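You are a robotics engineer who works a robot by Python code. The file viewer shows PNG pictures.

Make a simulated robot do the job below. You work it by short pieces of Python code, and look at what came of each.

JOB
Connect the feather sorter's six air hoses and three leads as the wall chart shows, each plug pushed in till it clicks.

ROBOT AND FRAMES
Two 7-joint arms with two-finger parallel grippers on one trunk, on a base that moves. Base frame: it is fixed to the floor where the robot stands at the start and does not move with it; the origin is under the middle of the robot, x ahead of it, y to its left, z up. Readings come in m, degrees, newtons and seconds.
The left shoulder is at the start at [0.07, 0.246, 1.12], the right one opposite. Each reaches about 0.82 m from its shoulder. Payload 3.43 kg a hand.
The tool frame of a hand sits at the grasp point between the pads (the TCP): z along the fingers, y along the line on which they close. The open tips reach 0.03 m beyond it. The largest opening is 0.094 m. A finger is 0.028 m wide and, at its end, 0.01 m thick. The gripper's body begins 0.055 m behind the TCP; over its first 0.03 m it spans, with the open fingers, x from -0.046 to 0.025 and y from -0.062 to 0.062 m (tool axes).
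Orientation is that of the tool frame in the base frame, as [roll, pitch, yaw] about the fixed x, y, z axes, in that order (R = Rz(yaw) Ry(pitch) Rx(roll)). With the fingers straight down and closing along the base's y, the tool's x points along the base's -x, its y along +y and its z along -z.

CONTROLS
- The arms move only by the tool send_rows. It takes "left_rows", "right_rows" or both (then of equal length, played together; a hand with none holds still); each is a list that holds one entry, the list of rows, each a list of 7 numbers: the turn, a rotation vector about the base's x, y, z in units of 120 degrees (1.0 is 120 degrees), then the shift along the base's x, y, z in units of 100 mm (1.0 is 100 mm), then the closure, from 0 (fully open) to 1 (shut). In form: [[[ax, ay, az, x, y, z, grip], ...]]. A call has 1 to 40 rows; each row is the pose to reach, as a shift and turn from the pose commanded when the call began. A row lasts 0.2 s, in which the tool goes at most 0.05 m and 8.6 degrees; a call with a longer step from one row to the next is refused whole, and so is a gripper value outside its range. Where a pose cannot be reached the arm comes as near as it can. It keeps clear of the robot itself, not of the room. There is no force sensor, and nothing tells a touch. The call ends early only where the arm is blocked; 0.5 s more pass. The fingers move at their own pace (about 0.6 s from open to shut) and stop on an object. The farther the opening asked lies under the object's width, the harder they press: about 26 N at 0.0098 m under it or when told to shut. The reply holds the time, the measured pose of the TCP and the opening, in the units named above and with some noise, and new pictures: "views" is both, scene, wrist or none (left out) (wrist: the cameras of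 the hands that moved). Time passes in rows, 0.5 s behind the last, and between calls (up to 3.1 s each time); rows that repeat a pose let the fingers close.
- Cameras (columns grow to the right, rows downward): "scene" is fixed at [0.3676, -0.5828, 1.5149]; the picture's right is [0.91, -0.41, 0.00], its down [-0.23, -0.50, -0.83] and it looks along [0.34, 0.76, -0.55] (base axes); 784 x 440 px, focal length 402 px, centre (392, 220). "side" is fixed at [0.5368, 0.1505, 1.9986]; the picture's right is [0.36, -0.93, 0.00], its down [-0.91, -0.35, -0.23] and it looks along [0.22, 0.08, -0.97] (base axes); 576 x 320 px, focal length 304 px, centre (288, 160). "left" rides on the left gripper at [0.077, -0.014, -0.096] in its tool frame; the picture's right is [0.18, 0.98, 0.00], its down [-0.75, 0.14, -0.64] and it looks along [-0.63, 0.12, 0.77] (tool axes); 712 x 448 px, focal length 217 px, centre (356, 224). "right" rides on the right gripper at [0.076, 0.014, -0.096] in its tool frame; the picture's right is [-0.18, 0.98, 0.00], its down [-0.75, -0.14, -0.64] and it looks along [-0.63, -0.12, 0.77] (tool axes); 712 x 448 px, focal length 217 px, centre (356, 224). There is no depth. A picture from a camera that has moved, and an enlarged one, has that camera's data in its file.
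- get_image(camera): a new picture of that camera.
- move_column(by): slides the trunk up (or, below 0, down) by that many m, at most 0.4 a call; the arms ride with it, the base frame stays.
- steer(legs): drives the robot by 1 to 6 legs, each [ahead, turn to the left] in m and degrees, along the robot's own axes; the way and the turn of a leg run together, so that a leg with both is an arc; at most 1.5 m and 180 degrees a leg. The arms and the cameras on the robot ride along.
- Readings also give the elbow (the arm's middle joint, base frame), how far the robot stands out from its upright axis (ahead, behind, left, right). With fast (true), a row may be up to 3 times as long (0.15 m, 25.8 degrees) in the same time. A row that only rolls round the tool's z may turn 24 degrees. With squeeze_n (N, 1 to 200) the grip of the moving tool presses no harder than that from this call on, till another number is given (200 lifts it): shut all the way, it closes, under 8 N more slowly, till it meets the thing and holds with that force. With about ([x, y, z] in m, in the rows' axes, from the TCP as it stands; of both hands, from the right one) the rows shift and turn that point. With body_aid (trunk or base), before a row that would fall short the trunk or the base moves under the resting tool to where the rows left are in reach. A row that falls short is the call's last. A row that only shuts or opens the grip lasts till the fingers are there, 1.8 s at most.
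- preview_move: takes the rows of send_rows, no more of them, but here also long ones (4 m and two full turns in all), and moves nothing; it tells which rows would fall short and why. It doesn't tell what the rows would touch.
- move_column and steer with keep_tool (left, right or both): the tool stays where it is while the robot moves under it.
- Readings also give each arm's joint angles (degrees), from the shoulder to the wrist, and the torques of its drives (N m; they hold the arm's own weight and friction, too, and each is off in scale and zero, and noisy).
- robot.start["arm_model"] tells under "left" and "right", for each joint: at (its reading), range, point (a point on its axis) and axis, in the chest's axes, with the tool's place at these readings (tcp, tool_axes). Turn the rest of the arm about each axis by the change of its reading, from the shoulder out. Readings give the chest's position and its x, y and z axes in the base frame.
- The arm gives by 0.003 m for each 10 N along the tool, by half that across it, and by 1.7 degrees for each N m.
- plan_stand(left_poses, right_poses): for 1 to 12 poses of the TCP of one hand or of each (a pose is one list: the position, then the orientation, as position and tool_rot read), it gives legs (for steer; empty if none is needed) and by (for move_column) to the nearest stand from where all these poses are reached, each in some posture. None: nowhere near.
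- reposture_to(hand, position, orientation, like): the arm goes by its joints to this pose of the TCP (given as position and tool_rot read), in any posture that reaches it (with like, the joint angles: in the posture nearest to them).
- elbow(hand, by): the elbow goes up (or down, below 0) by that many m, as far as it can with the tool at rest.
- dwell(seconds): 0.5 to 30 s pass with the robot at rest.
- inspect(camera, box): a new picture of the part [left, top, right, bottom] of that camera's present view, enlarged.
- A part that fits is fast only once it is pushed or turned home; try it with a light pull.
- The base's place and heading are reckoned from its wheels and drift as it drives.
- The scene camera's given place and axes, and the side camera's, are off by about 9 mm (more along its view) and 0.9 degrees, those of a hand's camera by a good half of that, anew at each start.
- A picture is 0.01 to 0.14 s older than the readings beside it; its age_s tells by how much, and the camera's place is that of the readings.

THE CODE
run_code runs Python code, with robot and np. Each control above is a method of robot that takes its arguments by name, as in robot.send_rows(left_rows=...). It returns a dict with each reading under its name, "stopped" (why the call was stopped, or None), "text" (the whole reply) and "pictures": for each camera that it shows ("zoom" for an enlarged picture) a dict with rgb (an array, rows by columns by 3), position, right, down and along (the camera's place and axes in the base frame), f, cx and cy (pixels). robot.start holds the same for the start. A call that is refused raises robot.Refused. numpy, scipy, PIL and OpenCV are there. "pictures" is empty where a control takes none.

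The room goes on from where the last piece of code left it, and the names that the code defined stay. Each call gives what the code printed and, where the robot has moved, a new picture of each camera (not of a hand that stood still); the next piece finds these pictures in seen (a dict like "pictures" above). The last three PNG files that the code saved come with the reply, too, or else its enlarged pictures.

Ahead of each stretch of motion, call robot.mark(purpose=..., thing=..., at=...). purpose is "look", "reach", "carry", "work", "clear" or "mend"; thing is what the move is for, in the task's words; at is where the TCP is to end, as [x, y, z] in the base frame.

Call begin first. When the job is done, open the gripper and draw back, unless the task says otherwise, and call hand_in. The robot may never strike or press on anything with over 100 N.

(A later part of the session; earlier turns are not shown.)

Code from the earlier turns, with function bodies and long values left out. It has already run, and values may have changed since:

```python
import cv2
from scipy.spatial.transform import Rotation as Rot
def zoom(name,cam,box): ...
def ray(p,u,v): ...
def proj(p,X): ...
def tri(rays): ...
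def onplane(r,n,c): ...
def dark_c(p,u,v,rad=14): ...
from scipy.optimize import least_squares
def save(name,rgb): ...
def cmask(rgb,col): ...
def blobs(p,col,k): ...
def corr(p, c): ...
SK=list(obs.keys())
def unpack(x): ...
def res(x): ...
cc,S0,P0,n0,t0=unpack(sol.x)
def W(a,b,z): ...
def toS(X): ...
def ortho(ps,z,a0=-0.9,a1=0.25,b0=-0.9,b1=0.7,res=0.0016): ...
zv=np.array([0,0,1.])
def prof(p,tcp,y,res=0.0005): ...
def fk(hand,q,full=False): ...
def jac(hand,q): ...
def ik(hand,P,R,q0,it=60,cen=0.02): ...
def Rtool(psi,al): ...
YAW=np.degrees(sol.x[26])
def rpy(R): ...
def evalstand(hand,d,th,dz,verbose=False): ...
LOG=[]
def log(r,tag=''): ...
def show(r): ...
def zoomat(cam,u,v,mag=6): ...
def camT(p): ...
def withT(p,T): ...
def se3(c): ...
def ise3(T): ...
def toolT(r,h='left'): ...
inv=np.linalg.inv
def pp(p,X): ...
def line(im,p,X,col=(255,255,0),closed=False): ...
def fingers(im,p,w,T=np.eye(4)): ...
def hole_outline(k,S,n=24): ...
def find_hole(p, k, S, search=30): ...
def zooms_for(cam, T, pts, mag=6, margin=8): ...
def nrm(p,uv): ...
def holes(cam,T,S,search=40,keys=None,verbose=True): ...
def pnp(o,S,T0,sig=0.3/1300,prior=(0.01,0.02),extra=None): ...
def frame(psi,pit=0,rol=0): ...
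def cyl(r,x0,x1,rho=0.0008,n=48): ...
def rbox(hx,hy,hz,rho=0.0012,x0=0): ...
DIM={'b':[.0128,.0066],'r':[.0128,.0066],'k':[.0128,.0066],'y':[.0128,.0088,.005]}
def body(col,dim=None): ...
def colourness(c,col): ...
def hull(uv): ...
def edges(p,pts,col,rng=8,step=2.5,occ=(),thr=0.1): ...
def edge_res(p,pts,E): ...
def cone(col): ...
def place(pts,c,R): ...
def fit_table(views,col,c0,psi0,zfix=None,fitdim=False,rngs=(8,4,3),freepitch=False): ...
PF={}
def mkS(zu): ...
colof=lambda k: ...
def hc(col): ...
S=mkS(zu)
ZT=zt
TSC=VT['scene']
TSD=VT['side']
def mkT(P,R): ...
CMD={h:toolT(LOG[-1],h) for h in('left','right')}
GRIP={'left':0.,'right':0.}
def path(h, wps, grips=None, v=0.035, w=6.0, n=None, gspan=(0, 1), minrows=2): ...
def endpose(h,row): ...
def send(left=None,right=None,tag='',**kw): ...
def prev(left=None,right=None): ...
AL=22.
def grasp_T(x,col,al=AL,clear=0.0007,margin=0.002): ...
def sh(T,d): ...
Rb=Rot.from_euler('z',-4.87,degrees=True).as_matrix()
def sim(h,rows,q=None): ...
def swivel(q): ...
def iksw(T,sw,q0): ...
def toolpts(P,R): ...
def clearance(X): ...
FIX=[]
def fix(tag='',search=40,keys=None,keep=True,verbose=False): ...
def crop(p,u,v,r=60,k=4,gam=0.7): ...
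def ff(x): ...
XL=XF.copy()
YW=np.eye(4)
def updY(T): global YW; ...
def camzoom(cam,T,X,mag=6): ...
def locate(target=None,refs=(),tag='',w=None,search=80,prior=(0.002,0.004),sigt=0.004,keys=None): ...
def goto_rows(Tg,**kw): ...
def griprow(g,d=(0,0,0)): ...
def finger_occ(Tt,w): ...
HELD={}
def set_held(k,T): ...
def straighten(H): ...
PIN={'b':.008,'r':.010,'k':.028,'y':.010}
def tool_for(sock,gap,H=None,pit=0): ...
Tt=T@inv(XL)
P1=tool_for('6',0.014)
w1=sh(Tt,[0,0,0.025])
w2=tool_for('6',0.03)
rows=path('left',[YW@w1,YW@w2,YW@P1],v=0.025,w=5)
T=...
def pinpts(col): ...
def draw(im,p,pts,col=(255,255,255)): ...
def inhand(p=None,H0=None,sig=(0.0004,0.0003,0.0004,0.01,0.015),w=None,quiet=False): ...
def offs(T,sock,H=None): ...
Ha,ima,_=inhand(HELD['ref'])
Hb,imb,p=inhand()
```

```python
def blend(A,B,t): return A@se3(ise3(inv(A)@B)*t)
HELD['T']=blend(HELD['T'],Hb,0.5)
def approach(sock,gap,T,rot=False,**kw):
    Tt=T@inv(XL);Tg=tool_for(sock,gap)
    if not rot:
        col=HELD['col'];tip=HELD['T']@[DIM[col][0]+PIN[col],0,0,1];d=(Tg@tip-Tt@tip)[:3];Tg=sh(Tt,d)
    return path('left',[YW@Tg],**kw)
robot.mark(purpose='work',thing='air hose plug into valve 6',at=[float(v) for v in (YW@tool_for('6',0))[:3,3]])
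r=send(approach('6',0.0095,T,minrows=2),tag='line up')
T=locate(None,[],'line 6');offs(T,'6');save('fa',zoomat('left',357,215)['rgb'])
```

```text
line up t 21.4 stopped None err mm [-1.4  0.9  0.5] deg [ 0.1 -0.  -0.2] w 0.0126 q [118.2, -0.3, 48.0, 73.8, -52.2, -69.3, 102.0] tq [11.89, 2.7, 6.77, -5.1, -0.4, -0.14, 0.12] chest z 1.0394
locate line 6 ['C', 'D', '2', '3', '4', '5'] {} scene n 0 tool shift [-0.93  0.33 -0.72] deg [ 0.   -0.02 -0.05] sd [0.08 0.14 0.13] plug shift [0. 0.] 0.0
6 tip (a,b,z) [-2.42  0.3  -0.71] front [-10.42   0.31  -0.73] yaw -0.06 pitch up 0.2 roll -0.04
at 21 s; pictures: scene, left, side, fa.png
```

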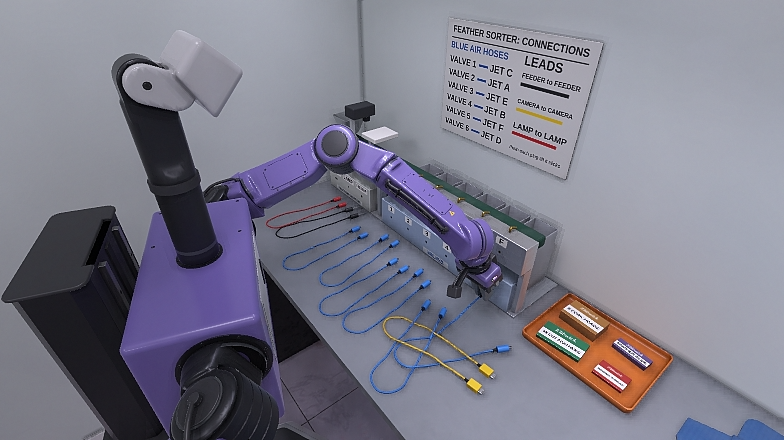

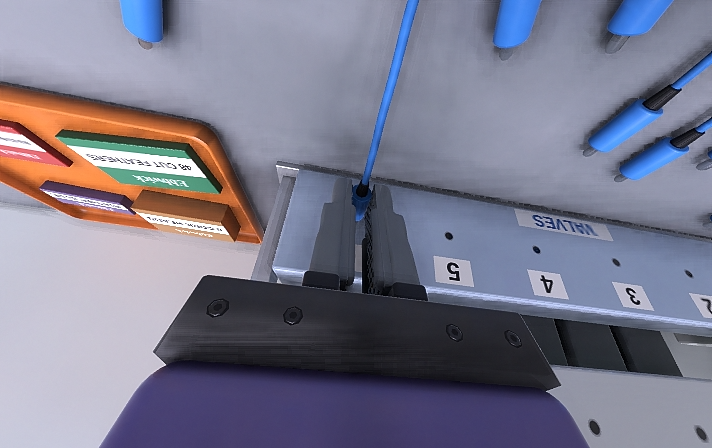

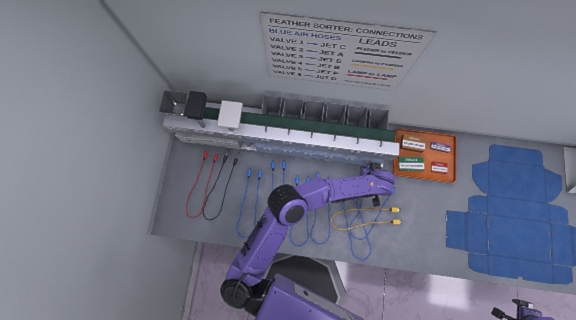

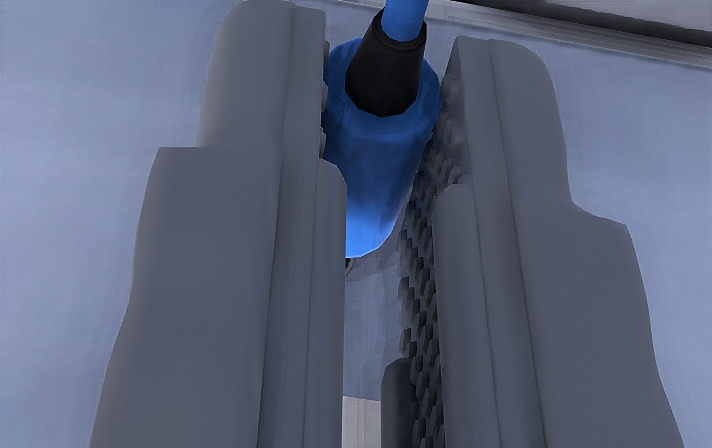

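```python
def line_rows(d,n,g=None):
    t=np.arange(1,n+1)/n;g=GRIP['left'] if g is None else g
    return np.c_[np.zeros((n,3)),np.outer(t,np.array(d)*10),np.full(n,g)]
def sv(a,b,z): return (n0*a+t0*b+zv*z)/1000
r=send(line_rows(sv(10.4,-0.3,0.5),4),tag='push')
T=locate(None,[],'push 6');offs(T,'6');Hb,imb,p=inhand();offs(T,'6',Hb);save('fa',imb)
```

```text
push t 22.4 stopped None err mm [-5.1 -1.5  1. ] deg [-0.1  0.7  0. ] w 0.0125 q [117.2, -0.6, 48.2, 71.2, -50.8, -70.4, 100.2] tq [13.51, 3.69, 6.12, -8.35, -1.85, 0.01, -0.01] chest z 1.0403
locate push 6 ['D', '2', '3', '4', '5'] {} scene n 0 tool shift [-4.58  0.13  0.56] deg [0.06 0.48 0.12] sd [0.08 0.17 0.14] plug shift [0. 0.] 0.0
6 tip (a,b,z) [3.18 0.21 0.06] front [-4.82  0.2   0.1 ] yaw 0.06 pitch up -0.26 roll 0.13
in hand: n 29 res 0.31 shift (along,left,up) mm [ 0.01 -0.13  0.23] yaw,pitch-down [ 0.1  -1.18]
6 tip (a,b,z) [3.19 0.11 0.73] front [-4.81  0.09  0.6 ] yaw 0.15 pitch up 0.92 roll 0.13
at 22 s; pictures: scene, left, side, fa.png
```

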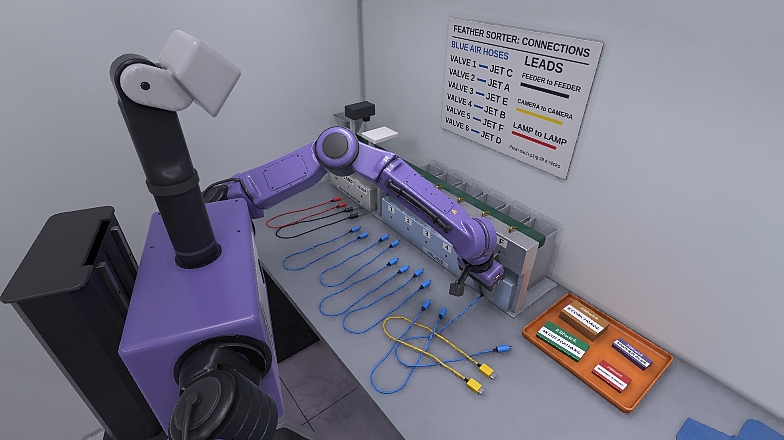

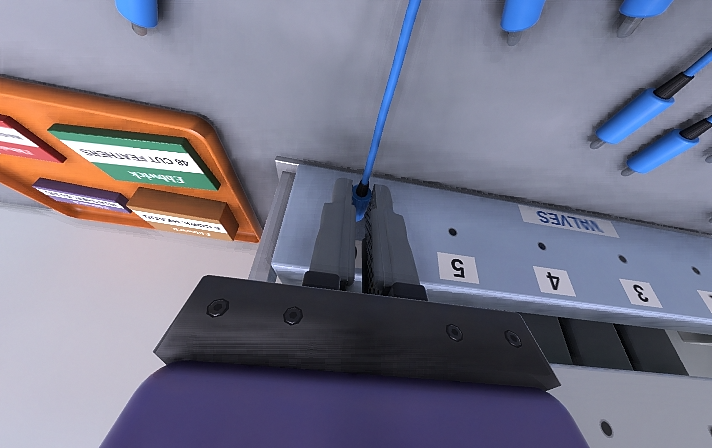

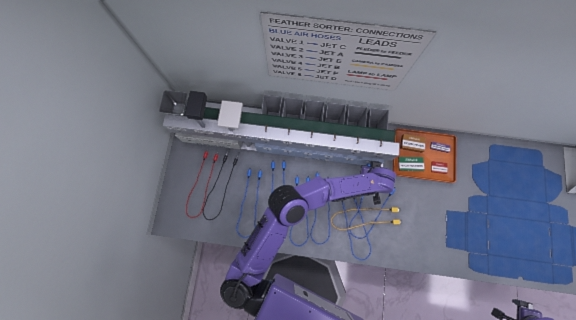

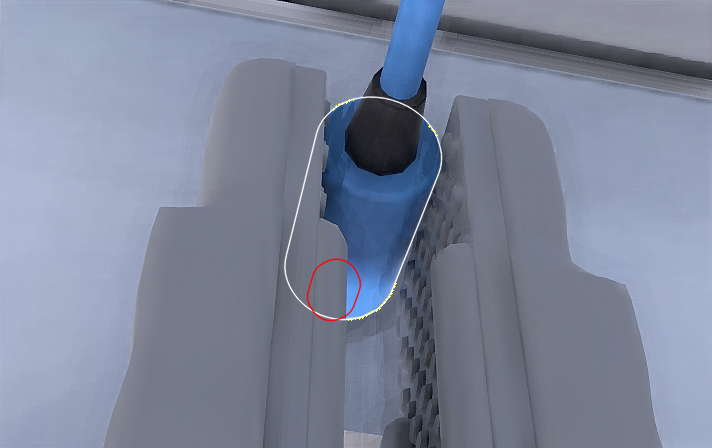

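```python
def force(r,r0,pt=None):
    q=np.array(r['left_joint angles']);P,R,pts,axs=fk('left',q,True)
    X=P+R@(HELD['T'][:3,3] if pt is None else pt);J=np.cross(axs,X-pts)
    dt=np.array(r['left_joint torques'])-np.array(r0['left_joint torques']);wt=1/np.array([.5,.5,.35,.35,.12,.12,.1])
    F=np.linalg.lstsq(J*wt[:,None],dt*wt,rcond=None)[0];Fw=Rb@F
    return np.array([Fw@n0,Fw@t0,Fw[2]]).round(1),((dt-J@F)*wt).round(1)
print(force(LOG[-1],LOG[-2]));print(force(LOG[-1],LOG[-2],np.array([-.046,0,-.07])))
Tt=T@inv(XL)
for X in([-.046,0,-.07],[-.025,0,-.055],[-.014,0,.03],[-.05,0,-.19]): print(X,toS((Tt@np.r_[X,1])[:3]))
```

```text
(array([ 8.2, -2.8,  0.3]), array([-0.7, -1.6,  0.6, -0.4, -0.7, -0.9, -1.2]))
(array([11.9, -5.9,  1. ]), array([-0.5, -1.9, -0.3,  1.2, -3.2, -1.1,  1.4]))
[-0.046, 0, -0.07] [-0.0148 -0.3963  0.9452]
[-0.025, 0, -0.055] [-0.0287 -0.3962  0.9235]
[-0.014, 0, 0.03] [-0.0075 -0.396   0.8404]
[-0.05, 0, -0.19] [-0.0555 -0.3965  1.0581]
at 22 s; pictures: none, as the robot has not moved
```

```python
R0=LOG[-2]
r=send(line_rows(sv(7,0,-0.5),3),tag='press')
T=locate(None,[],'press 6');offs(T,'6');Hb,imb,p=inhand();offs(T,'6',Hb);save('fa',imb);print(force(r,R0))
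```

```text
press t 23.4 stopped None err mm [-6.8 -1.   1.4] deg [-0.   0.8  0.1] w 0.0126 q [116.4, -0.7, 48.2, 69.5, -50.3, -70.7, 98.9] tq [13.54, 4.62, 4.5, -9.54, -2.54, 0.24, -0.06] chest z 1.0402
locate press 6 ['D', '2', '3', '4', '5'] {} scene n 0 tool shift [-1.88 -0.05  0.63] deg [-0.03  0.17 -0.01] sd [0.07 0.16 0.13] plug shift [0. 0.] 0.0
6 tip (a,b,z) [8.22 0.13 0.02] front [0.22 0.12 0.08] yaw 0.05 pitch up -0.43 roll 0.14
in hand: n 28 res 0.28 shift (along,left,up) mm [ 0.02 -0.07  0.22] yaw,pitch-down [ 0.21 -1.12]
6 tip (a,b,z) [8.24 0.14 0.65] front [0.24 0.1  0.56] yaw 0.26 pitch up 0.69 roll 0.14
(array([13.9, -4.2, -2.6]), array([ 0.1, -1.8, -0.3, -0.1, -0.5, -0.5, -1.7]))
at 23 s; pictures: scene, left, side, fa.png
```

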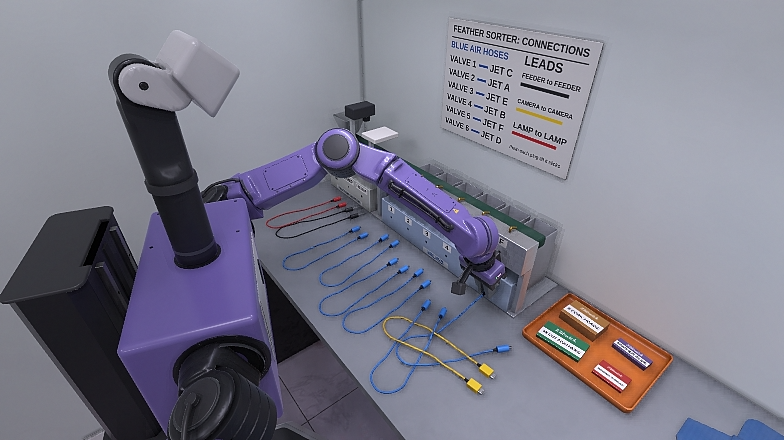

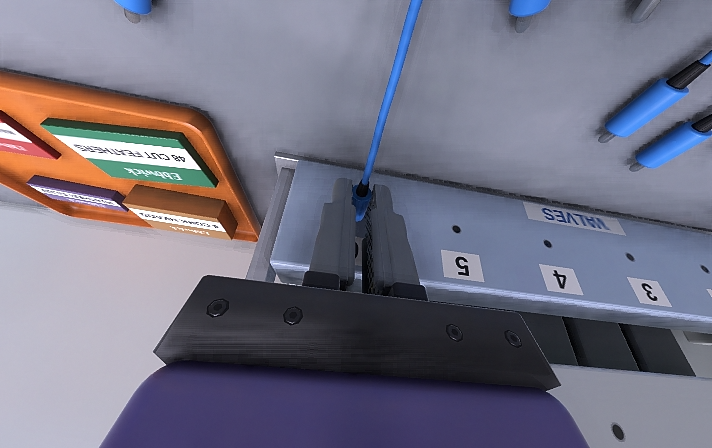

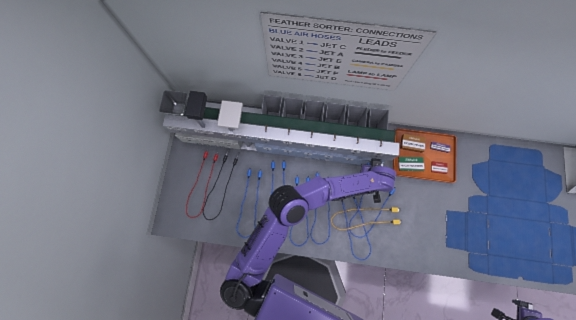

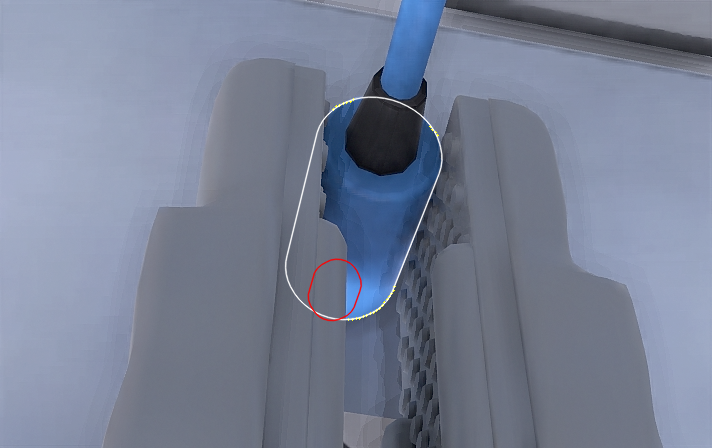

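```python
r=send(line_rows(sv(3,0,0),1),tag='press more')
T=locate(None,[],'press 6');offs(T,'6');print(force(r,R0))
r=send(line_rows(sv(-12,0,0),3),tag='light pull')
T=locate(None,[],'pull 6');offs(T,'6');Hb,imb,p=inhand();offs(T,'6',Hb);save('fa',imb);print(force(r,R0))
```

```text
press more t 23.8 stopped None err mm [-9.5 -1.7  1.5] deg [0. 1. 0.] w 0.0126 q [116.0, -0.8, 48.3, 68.8, -49.8, -71.1, 98.4] tq [14.79, 7.08, 3.45, -11.61, -3.59, 0.32, -0.06] chest z 1.0387
locate press 6 ['D', '2', '3', '4', '5'] {} scene n 0 tool shift [-2.83 -0.04  0.17] deg [-0.01  0.33  0.01] sd [0.07 0.16 0.13] plug shift [0. 0.] 0.0
6 tip (a,b,z) [ 8.24  0.11 -0.05] front [0.24 0.1  0.06] yaw 0.06 pitch up -0.76 roll 0.22
(array([20.3, -5.1, -2.7]), array([ 0.1, -0.4,  0. ,  0.4, -0.4, -0.1, -1.7]))
light pull t 25.0 stopped None err mm [1.4 1.1 0.9] deg [ 0.  -0.2  0.1] w 0.0126 q [116.7, -0.1, 48.7, 71.3, -52.7, -70.2, 100.8] tq [11.4, 1.04, 8.31, -3.87, 0.23, -0.04, 0.14] chest z 1.0407
locate pull 6 ['D', '2', '3', '4', '5'] {} scene n 0 tool shift [11.35  0.06 -0.82] deg [ 0.03 -1.15 -0.05] sd [0.07 0.16 0.14] plug shift [0. 0.] 0.0
6 tip (a,b,z) [8.11 0.1  0.03] front [ 0.11  0.09 -0.02] yaw 0.01 pitch up 0.37 roll -0.02
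in hand: n 27 res 0.24 shift (along,left,up) mm [ 0.03 -0.07  0.24] yaw,pitch-down [ 0.31 -1.32]
6 tip (a,b,z) [8.12 0.14 0.75] front [0.13 0.09 0.52] yaw 0.32 pitch up 1.68 roll -0.03
(array([-4.5, -0.2,  1.2]), array([-0.6, -0.6,  0.5, -0.2, -0.5, -0.5,  0.2]))
at 25 s; pictures: scene, side, fa.png
```

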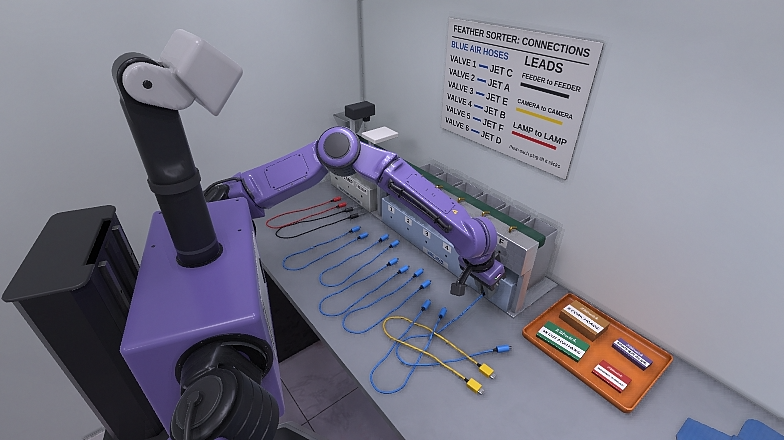

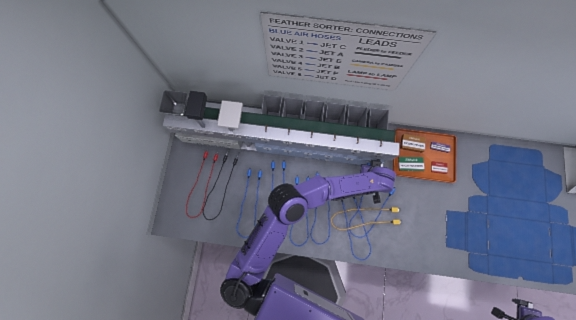

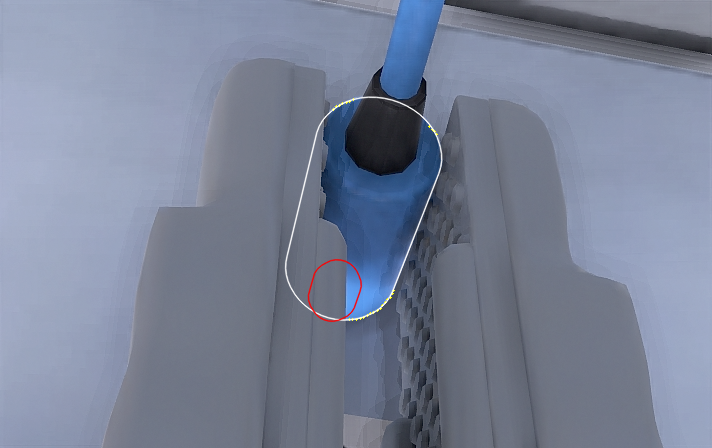

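```python
DONE={'6':'H6a'}
def holekeys(): return [k for k in SK if k not in DONE]
def pregrasp(k,back=0.035,al=AL):
    G=grasp_T(PF[k],colof(k),al,clear=0.0005,margin=0.0025);return G,sh(G,-G[:3,2]*back)
def release_and_go(wps,gopen=0.68,gend=None,up=0.03,back=0.012,v=0.035,w=6.5,tag='go',run=True):
    """open, draw off along the fingers, and travel on through true-frame waypoints"""
    Tc=CMD['left'];g0=GRIP['left'];GRIP['left']=gopen
    w0=sh(Tc,zv*up-n0*back)
    rows=path('left',[w0]+[YW@T for T in wps],grips=gend,gspan=(0.3,0.9),v=v,w=w);GRIP['left']=g0
    rows=np.vstack([griprow(gopen),griprow(gopen),rows])
    if prev(rows) and run: return send(rows,tag=tag)
    return rows
G,P=pregrasp('H5a')
robot.mark(purpose='clear',thing='plug in valve 6',at=[float(v) for v in CMD['left'][:3,3]])
r=send(griprow(0.68),tag='open')
robot.mark(purpose='reach',thing='air hose plug for valve 5',at=[float(v) for v in (YW@G)[:3,3]])
Tc=CMD['left'];mid=blend(inv(YW)@Tc,P,0.55);mid[2,3]=0.895
rows=path('left',[sh(Tc,zv*0.025-n0*0.012),YW@mid,YW@P],v=0.03)
if prev(rows):
    r=send(rows,tag='pre H5a')
    T=locate('H5a',['H4b'],'pre H5a',keys=holekeys())
    ps=camzoom('scene',TSC,S['6']-n0*0.02);save('fb',ps['rgb'])
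```

```text
open t 25.5 stopped None err mm [-0.5  0.5  1.1] deg [ 0.  -0.2 -0. ] w 0.0304 q [116.8, -0.2, 48.6, 71.6, -52.7, -70.1, 101.1] tq [12.17, 2.1, 7.08, -5.34, -0.21, -0.25, 0.06] chest z 1.0416
every row is in reach
pre H5a t 27.7 stopped None err mm [-0.1 -0.7  1.9] deg [ 0.1 -0.1 -0.1] w 0.0304 q [136.9, 0.2, 43.7, 107.0, -48.9, -65.3, 138.6] tq [9.13, 3.11, 4.96, -4.78, -0.27, -0.43, 0.14] chest z 1.0392
locate pre H5a ['uF', 'lC', '4'] {'H5a': (139, 0.23), 'H4b': (55, 1.01)} scene n 20 tool shift [-1.55 -0.93  0.49] deg [0.14 0.01 0.1 ] sd [0.27 0.36 0.65] plug shift [0.32 0.56] -0.6
at 28 s; pictures: scene, left, side, loc.png, fb.png
```

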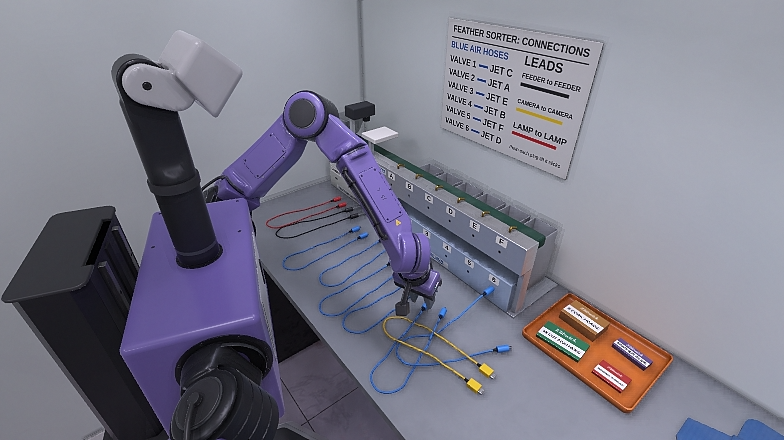

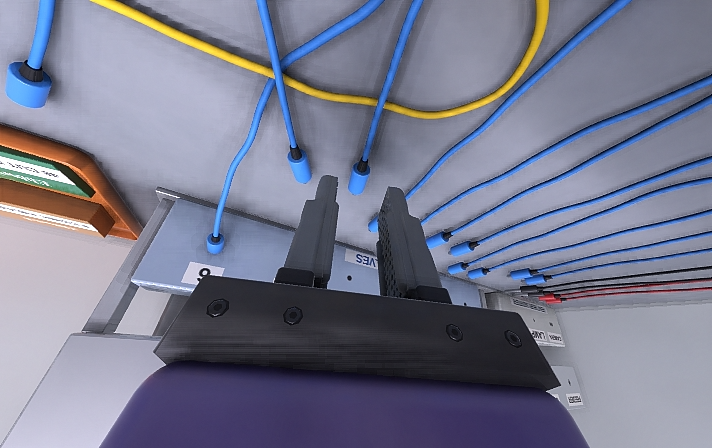

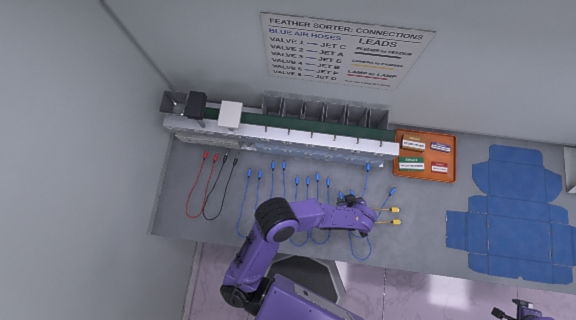

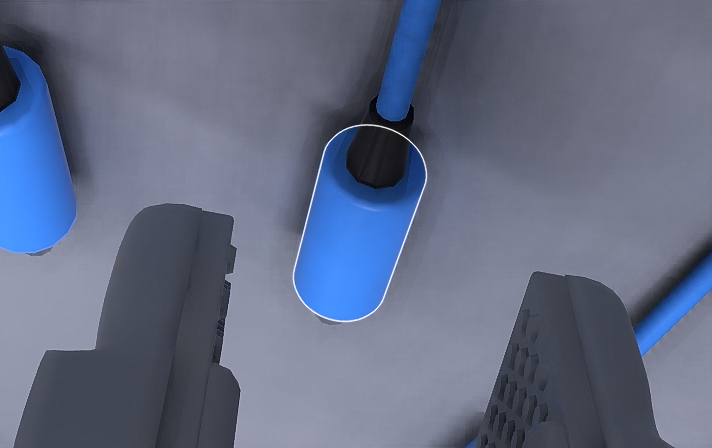

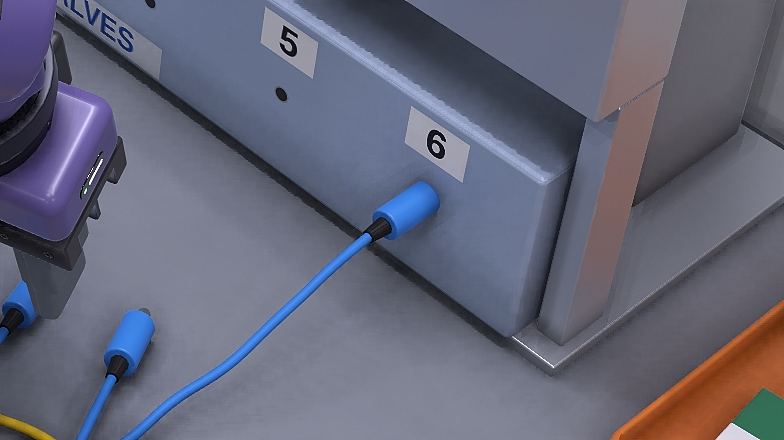

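```python
def seat(k,sock):
    DONE[sock]=k;PF[k]=np.r_[S[sock]-n0*DIM[colof(k)][0],np.radians(YAW),0]
seat('H6a','6')
def togo(T,G):
    Tt=T@inv(XL);d=G[:3,3]-Tt[:3,3];e=np.r_[G[:2,2],0];e/=np.linalg.norm(e)
    o=np.array([d@e,d@np.cross(zv,e),d[2]])*1000;print('to go fwd,left,up',o.round(2),'yaw',round(np.degrees(Rot.from_matrix(G[:3,:3]@Tt[:3,:3].T).as_rotvec()[2]),1));return o
def descend(k,refs=(),al=AL):
    G,P=pregrasp(k,al=al)
    r=send(path('left',[YW@sh(G,-G[:3,2]*0.012),YW@G],v=0.02),tag='down '+k)
    T=locate(k,refs,'at '+k,keys=holekeys(),sigt=0.001);G,P=pregrasp(k,al=al);return T,G,togo(T,G)
def close(k,refs=(),d=(0,0,0)):
    rows=griprow(1.0) if not np.any(d) else np.vstack([griprow(GRIP['left'],d),griprow(1.0,d)])
    r=send(rows,tag='close '+k)
    T=locate(k,refs,'closed '+k,keys=holekeys(),sigt=0.002);set_held(k,T);HELD['T']=straighten(HELD['T'])
    Hb,im,p=inhand(HELD['ref']);HELD['T']=blend(HELD['T'],Hb,0.5);save('inhand',im);return T
T,G,o=descend('H5a',['H6a','H4b'])
if abs(o[0])<1.3 and abs(o[1])<2.5 and abs(o[2])<1.3: T=close('H5a',['H6a','H4b'])
```

```text
down H5a t 28.9 stopped None err mm [ 0.3 -0.2  0.7] deg [-0.1  0.2  0.3] w 0.0304 q [132.4, -0.3, 40.5, 105.3, -54.2, -61.1, 138.0] tq [9.48, 2.52, 5.1, -4.4, -0.29, -0.28, 0.17] chest z 1.039
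locate at H5a ['uF', 'lC'] {'H5a': (135, 0.26), 'H6a': (42, 1.04), 'H4b': (29, 1.4)} scene n 18 tool shift [ 0.75 -0.83 -0.6 ] deg [-0.22 -0.06  0.04] sd [0.33 0.43 0.28] plug shift [-0.58 -0.31] -0.3
to go fwd,left,up [-1.09  1.17  0.6 ] yaw -0.4
close H5a t 29.5 stopped None err mm [ 0.2 -0.4  0.8] deg [-0.1  0.2  0.3] w 0.0124 q [132.4, -0.3, 40.5, 105.3, -54.2, -61.1, 138.0] tq [9.14, 2.67, 5.11, -4.47, -0.19, -0.32, 0.13] chest z 1.039
locate closed H5a ['uF', 'lC'] {'H5a': (16, 0.36), 'H6a': (45, 0.48), 'H4b': (0, None)} scene n 0 tool shift [-0.56 -0.26  1.06] deg [-0.07  0.32  0.01] sd [1.21 0.39 0.93] plug shift [ 1.18 -0.35] 2.3
in hand [-3.01  0.25 30.56] axis [-0.929  0.033  0.368] finger front margin 2.99
in hand: n 26 res 0.2 shift (along,left,up) mm [-0.03 -0.12  0.09] yaw,pitch-down [ 0.63 -0.98]
at 30 s; pictures: scene, left, side, loc.png, inhand.png
```

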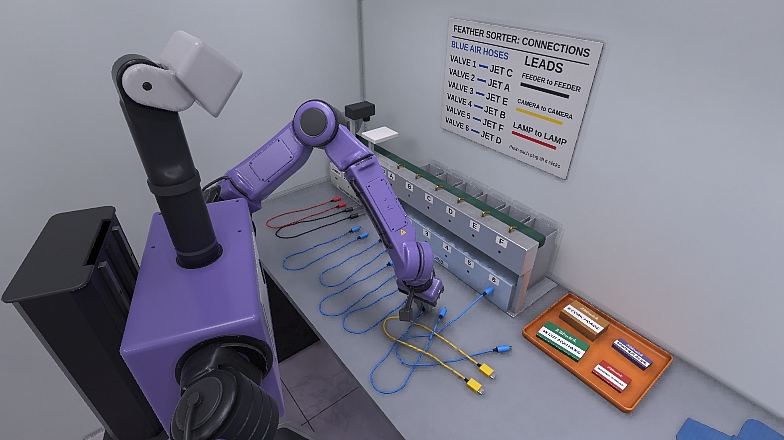

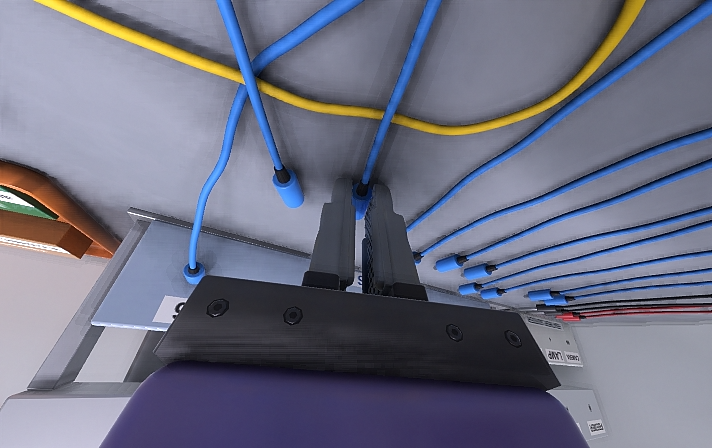

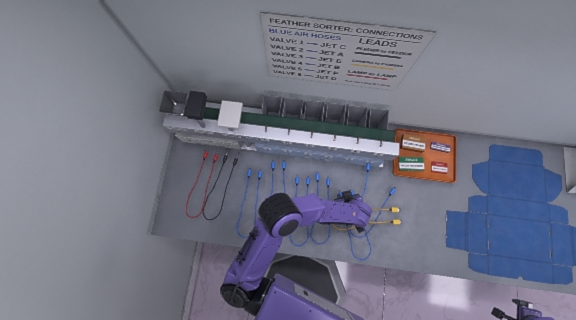

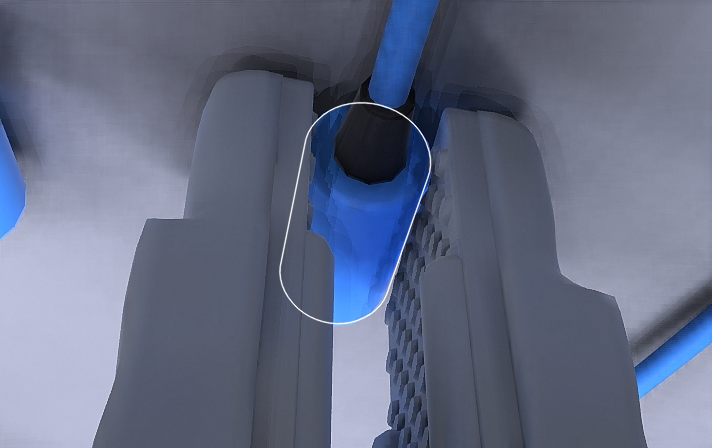

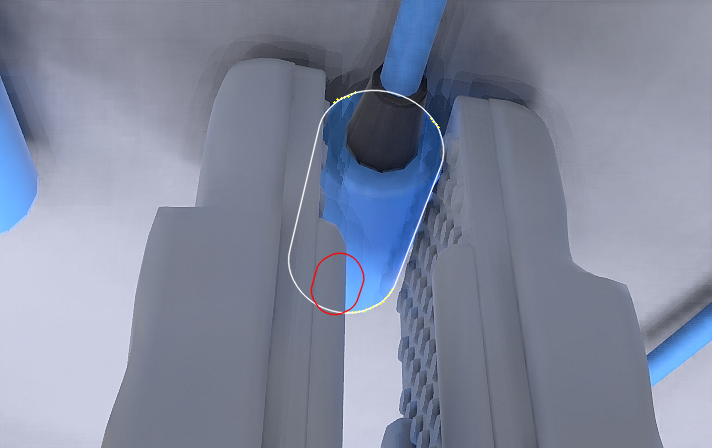

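```python
def held_from(k,H):
    H=straighten(H);H[1,3]=0.0
    HELD.update(k=k,col=colof(k),T=H);HELD['ref']=zoomat('left',357,205)
    Hb,im,p=inhand(HELD['ref'],sig=(0.0007,0.0003,0.0002,0.006,0.008));HELD['T']=Hb;HELD['T0']=Hb.copy();HELD['fit0']=inhand(HELD['ref'],sig=SIGF,quiet=True)[0];save('inhand',im)
    print('held',k,(Hb[:3,3]*1000).round(2),Hb[:3,0].round(3),'finger margin',round(1000*(DIM[HELD['col']][0]-(inv(Hb)@[-.014,0,.03,1])[0]),2))
SIGF=(0.0006,0.0003,0.0004,0.01,0.03)
def close(k,T,d=(0,0,0)):
    H=inv(sh(T@inv(XL),d))@mkT(PF[k][:3],frame(PF[k][3],PF[k][4]))
    rows=griprow(1.0) if not np.any(d) else np.vstack([griprow(GRIP['left'],d),griprow(1.0,d)])
    r=send(rows,tag='close '+k);held_from(k,H)
def slip():
    Hb,im,p=inhand(H0=HELD['T0'],sig=SIGF,quiet=True);d=ise3(inv(HELD['fit0'])@Hb);save('inhand',im)
    print('slip (along,left,up) mm',(d[:3]*1000).round(2),'pitch-down,yaw',np.degrees(d[4:]).round(2));HELD['T']=HELD['T0']@se3(d);return d
updY(FIX[-2]['T'])
a=np.radians(22);H=mkT([-.00183,0,.0291],np.array([[-np.cos(a),0,np.sin(a)],[0,1,0],[-np.sin(a),0,-np.cos(a)]]).T)
held_from('H5a',H)
def carry(sock,wps,refs=(),gap=None,v=0.028,w=5.5):
    gap=gap or PIN[HELD['col']]+0.003
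    P1=tool_for(sock,gap);robot.mark(purpose='carry',thing=NAME(sock),at=[float(x) for x in (YW@P1)[:3,3]])
    rows=path('left',[YW@T for T in wps]+[YW@tool_for(sock,gap+0.014),YW@P1],v=v,w=w)
    if not prev(rows): return None
    send(rows,tag='to '+sock);T=locate(None,refs,'pre '+sock,keys=[k for k in holekeys() if k!=sock]);slip();offs(T,sock);HELD['r0']=LOG[-1];return T
def NAME(s):
    if s in'123456': return 'air hose plug to valve '+s
    if s in'ABCDEF': return 'air hose plug to jet '+s
    return {'C':'camera','L':'lamp','F':'feeder'}[s[1]]+' lead plug to the '+('lower' if s[0]=='l' else 'upper')+' socket'
def tool_now(): return inv(YW)@CMD['left']
T=carry('5',[sh(tool_now(),[0,0,0.03])+0],['H6a'])
```

```text
in hand: n 26 res 0.24 shift (along,left,up) mm [ 0.36 -0.08  0.1 ] yaw,pitch-down [ 0.69 -0.3 ]
held H5a [-2.2  -0.08 29.15] [-0.929  0.012  0.37 ] finger margin 1.7
every row is in reach
to 5 t 31.4 stopped None err mm [ 0.8  0.5 -1.9] deg [0.  0.1 0.1] w 0.0124 q [124.9, 12.1, 43.9, 90.4, -57.3, -63.9, 101.5] tq [11.53, 0.65, 7.35, -4.55, -0.34, -0.13, 0.16] chest z 1.0393
locate pre 5 ['C', '1', '2', '3', '4'] {'H6a': (138, 1.55)} scene n 0 tool shift [-0.37 -0.79 -2.19] deg [0.11 0.51 0.09] sd [0.08 0.14 0.09] plug shift [0. 0.] 0.0
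slip (along,left,up) mm [0.09 0.04 0.05] pitch-down,yaw [0.08 0.07]
5 tip (a,b,z) [-3.49 -0.57 -2.45] front [-11.49  -0.59  -2.37] yaw 0.16 pitch up -0.55 roll 0.22
at 31 s; pictures: scene, left, side, inhand.png
```

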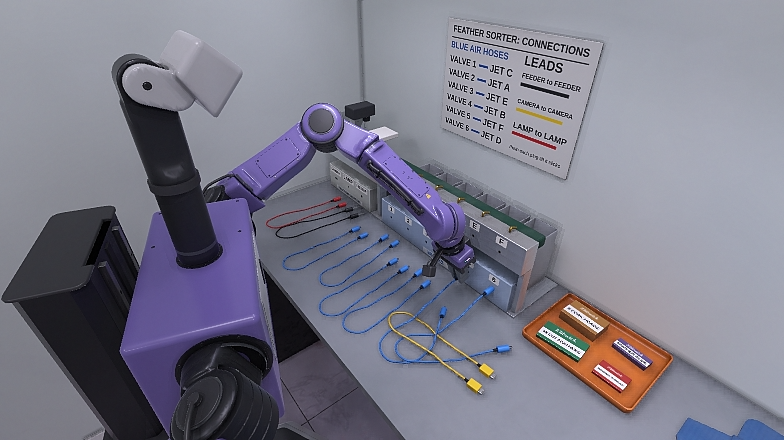

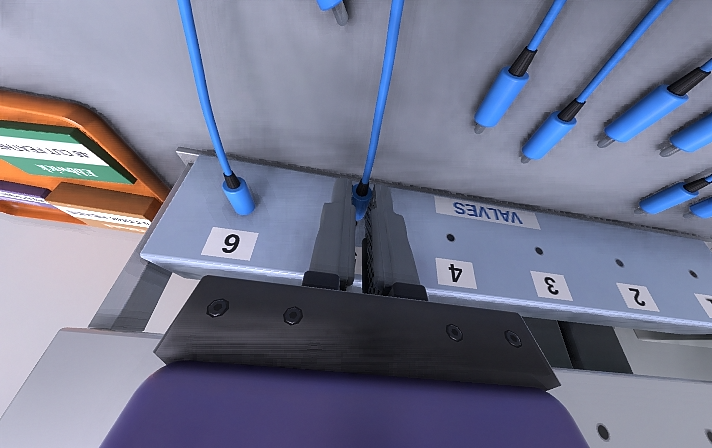

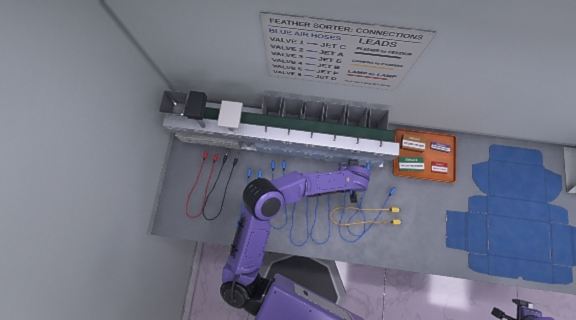

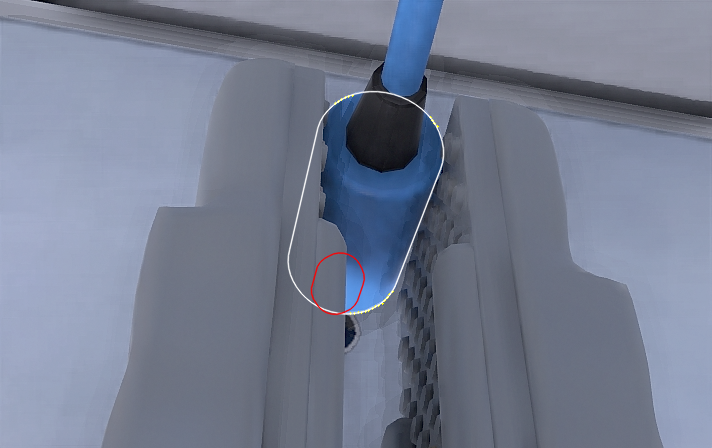

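```python
def look(sock,refs=(),tag=''):
    T=locate(None,refs,tag+' '+sock,keys=[k for k in holekeys() if k!=sock],search=60);a,b=offs(T,sock);return T,a,b
def lineup(sock,T,refs=(),tipgap=1.5,gain=1.0):
    a,b=offs(T,sock);robot.mark(purpose='work',thing=NAME(sock),at=[float(x) for x in (YW@tool_for(sock,0))[:3,3]])
    send(line_rows(sv(max(-a[0]-tipgap,0),-a[1]*gain,-a[2]*gain),2),tag='line up');HELD['r0']=LOG[-1];return look(sock,refs,'line')
def push(sock,a,b,refs=(),over=9.0):
    robot.mark(purpose='work',thing=NAME(sock),at=[float(x) for x in (YW@tool_for(sock,0))[:3,3]])
    tot=-b[0]+over;n=int(np.ceil(tot/3.2));rows=line_rows(sv(tot,0,0),n);rows[:,3:6]+=sv(0,-a[1],-a[2])*10*0.8
    r=send(rows,tag='push');T,a,b=look(sock,refs,'pushed');d=slip();a,b=offs(T,sock);F=force(r,HELD['r0'])[0];print('force',F);HELD['over']=over;return T,a,b,F
def pull(sock,refs=(),F=None,extra=2.2):
    r=send(line_rows(sv(-(HELD['over']+extra),0,0),3),tag='light pull');T,a,b=look(sock,refs,'pulled');F=force(r,HELD['r0'])[0];print('force',F);return T,a,b,F
T,a,b=lineup('5',T,['H6a'])
if np.hypot(a[1],a[2])<1.1: T,a,b,F=push('5',a,b,['H6a'])
```

```text
5 tip (a,b,z) [-3.49 -0.57 -2.45] front [-11.49  -0.59  -2.37] yaw 0.16 pitch up -0.55 roll 0.22
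line up t 32.1 stopped None err mm [ 0.2 -2.6 -0.1] deg [0.  0.1 0.1] w 0.0124 q [125.1, 12.1, 44.0, 90.1, -56.8, -64.3, 101.0] tq [11.66, 1.22, 7.99, -5.14, -0.19, -0.27, 0.07] chest z 1.0393
locate line 5 ['C', '1', '2', '3', '4'] {'H6a': (138, 1.62)} scene n 0 tool shift [-0.57 -0.48  0.7 ] deg [-0.01 -0.01  0.02] sd [0.08 0.14 0.09] plug shift [0. 0.] 0.0
5 tip (a,b,z) [-2.05 -0.48  0.69] front [-10.05  -0.51   0.77] yaw 0.18 pitch up -0.54 roll 0.22
push t 33.5 stopped None err mm [-8.9 -3.6  0.7] deg [-0.2  1.1  0.1] w 0.0124 q [122.7, 12.8, 45.2, 86.4, -55.5, -66.0, 98.1] tq [14.39, 3.93, 5.44, -11.18, -3.22, -0.37, 0.04] chest z 1.0393
locate pushed 5 ['2', '3', '4'] {'H6a': (16, 1.43)} scene n 0 tool shift [-8.57  0.21  0.7 ] deg [-0.01  0.14 -0.03] sd [0.16 0.7  0.46] plug shift [0. 0.] 0.0
5 tip (a,b,z) [8.37 0.07 0.65] front [0.37 0.05 0.74] yaw 0.15 pitch up -0.68 roll 0.24
slip (along,left,up) mm [0.07 0.06 0.02] pitch-down,yaw [0.37 0.14]
5 tip (a,b,z) [8.34 0.12 0.52] front [0.35 0.09 0.65] yaw 0.22 pitch up -0.96 roll 0.25
force [18.  -2.2 -1.9]
at 34 s; pictures: scene, left, side, inhand.png
```

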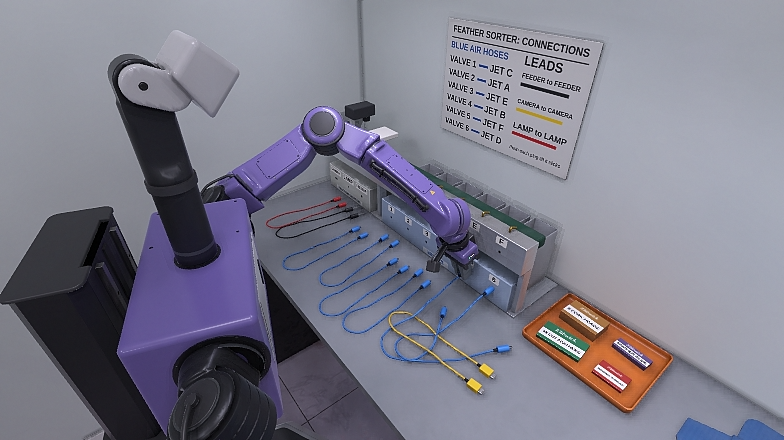

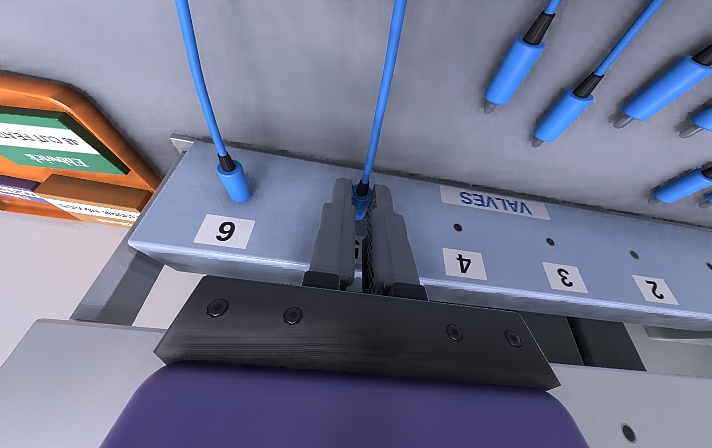

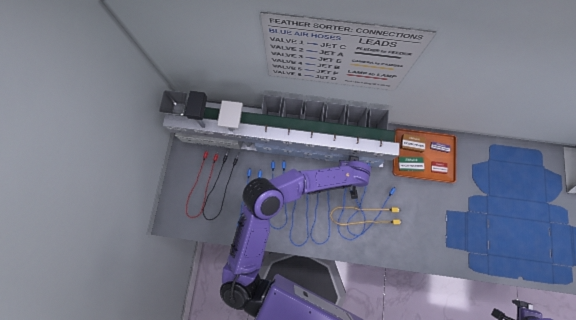

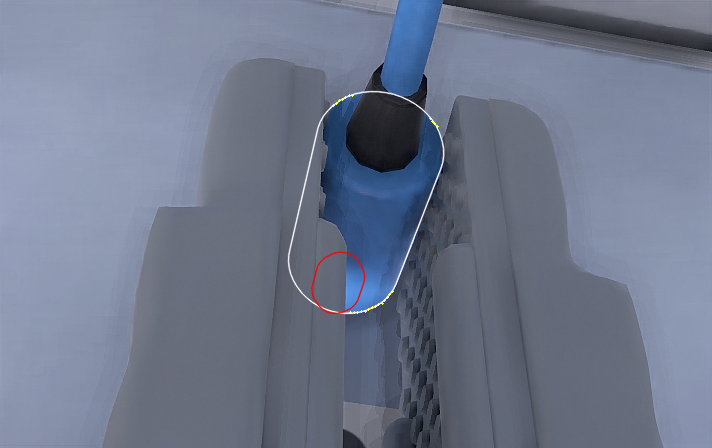

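```python
T,a,b,F=pull('5',['H6a'])
def refit(k,guess=None,psi=None,cams=('scene','side'),Tl=None,free=True,rad=0.03):
    """find a plug on the table anew; guess: rough place (true frame)"""
    col=colof(k);c=np.array(PF[k][:3] if guess is None else guess,float);ps=PF[k][3] if psi is None else np.radians(YAW+psi)
    TT={'scene':TSC,'side':TSD,'left':Tl};vs=[camzoom(cm,TT[cm],c) for cm in cams];cs=[]
    for p in vs:
        uv=pp(p,c)[0];dist=np.linalg.norm(c-p['position']);kk=int(0.0075*p['f']/dist)|1
        m=cv2.morphologyEx((colourness(p['rgb'].astype(float),col)>(0.3 if col=='k' else 0.17)).astype(np.uint8),cv2.MORPH_OPEN,cv2.getStructuringElement(cv2.MORPH_ELLIPSE,(kk,kk)))
        n,L,st,ce=cv2.connectedComponentsWithStats(m)
        X=[onplane(ray(p,*(ce[i]+.5)),zv,ZT+hc(col)) for i in range(1,n) if st[i,4]>kk*kk*1.5]
        X=[x for x in X if np.linalg.norm(x-c)<rad]
        if X: cs.append(min(X,key=lambda x:np.linalg.norm(x-c)))
    if cs: c=np.mean(cs,0)
    best=None
    for dp in(0,-0.35,0.35):
        x,st,Es=fit_table(vs,col,c,ps+dp,zfix=ZT+hc(col),rngs=(9,6,3))
        sc_=sum(s[0]/(0.3+(s[1] or 9)) for s in st)
        if best is None or sc_>best[0]: best=(sc_,x,st)
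    _,x,st=best;d=x[:3]-PF[k][:3];PF[k]=x[:5].copy();ims=[]
    for p in vs:
        im=p['rgb'].copy();draw(im,p,place(body(col),x[:3],frame(x[3])));draw(im,p,place(pinpts(col),x[:3],frame(x[3])),(255,0,0))
        u,v=pp(p,x[:3])[0];ims.append(crop({'rgb':im},u,v,110,2,1))
    save('refit_'+k,np.hstack(ims));print('refit',k,toS(x[:3]).round(4),'psi',round(np.degrees(x[3])-YAW,1),'moved mm',(d*1000).round(1),st)
refit('H5b',cams=('scene',));refit('H6b')
```

```text
light pull t 34.4 stopped None err mm [ 2.7  0.4 -1.7] deg [ 0.  -0.   0.2] w 0.0124 q [124.0, 12.5, 44.4, 88.4, -57.2, -64.7, 100.0] tq [11.41, -0.23, 7.73, -3.71, 0.14, -0.22, 0.17] chest z 1.0396
locate pulled 5 ['3', '4'] {'H6a': (6, 2.5)} scene n 0 tool shift [ 2.44 -2.43  4.95] deg [-1.13 -0.65 -1.86] sd [0.31 0.68 0.3 ] plug shift [0. 0.] 0.0
5 tip (a,b,z) [-0.27 -3.96  5.8 ] front [-8.26 -3.73  5.88] yaw -1.65 pitch up -0.57 roll -1.0
force [-2.2  0.3 -0.8]
refit H5b [-0.1176 -0.352   0.7942] psi 31.7 moved mm [ 2.9  2.2 -0. ] [(62, 0.56)]
refit H6b [-0.0891 -0.5087  0.7942] psi -27.4 moved mm [ 0.9 -0.6 -0. ] [(75, 0.12), (40, 0.36)]
at 34 s; pictures: scene, right, side, refit_H5b.png, refit_H6b.png
```

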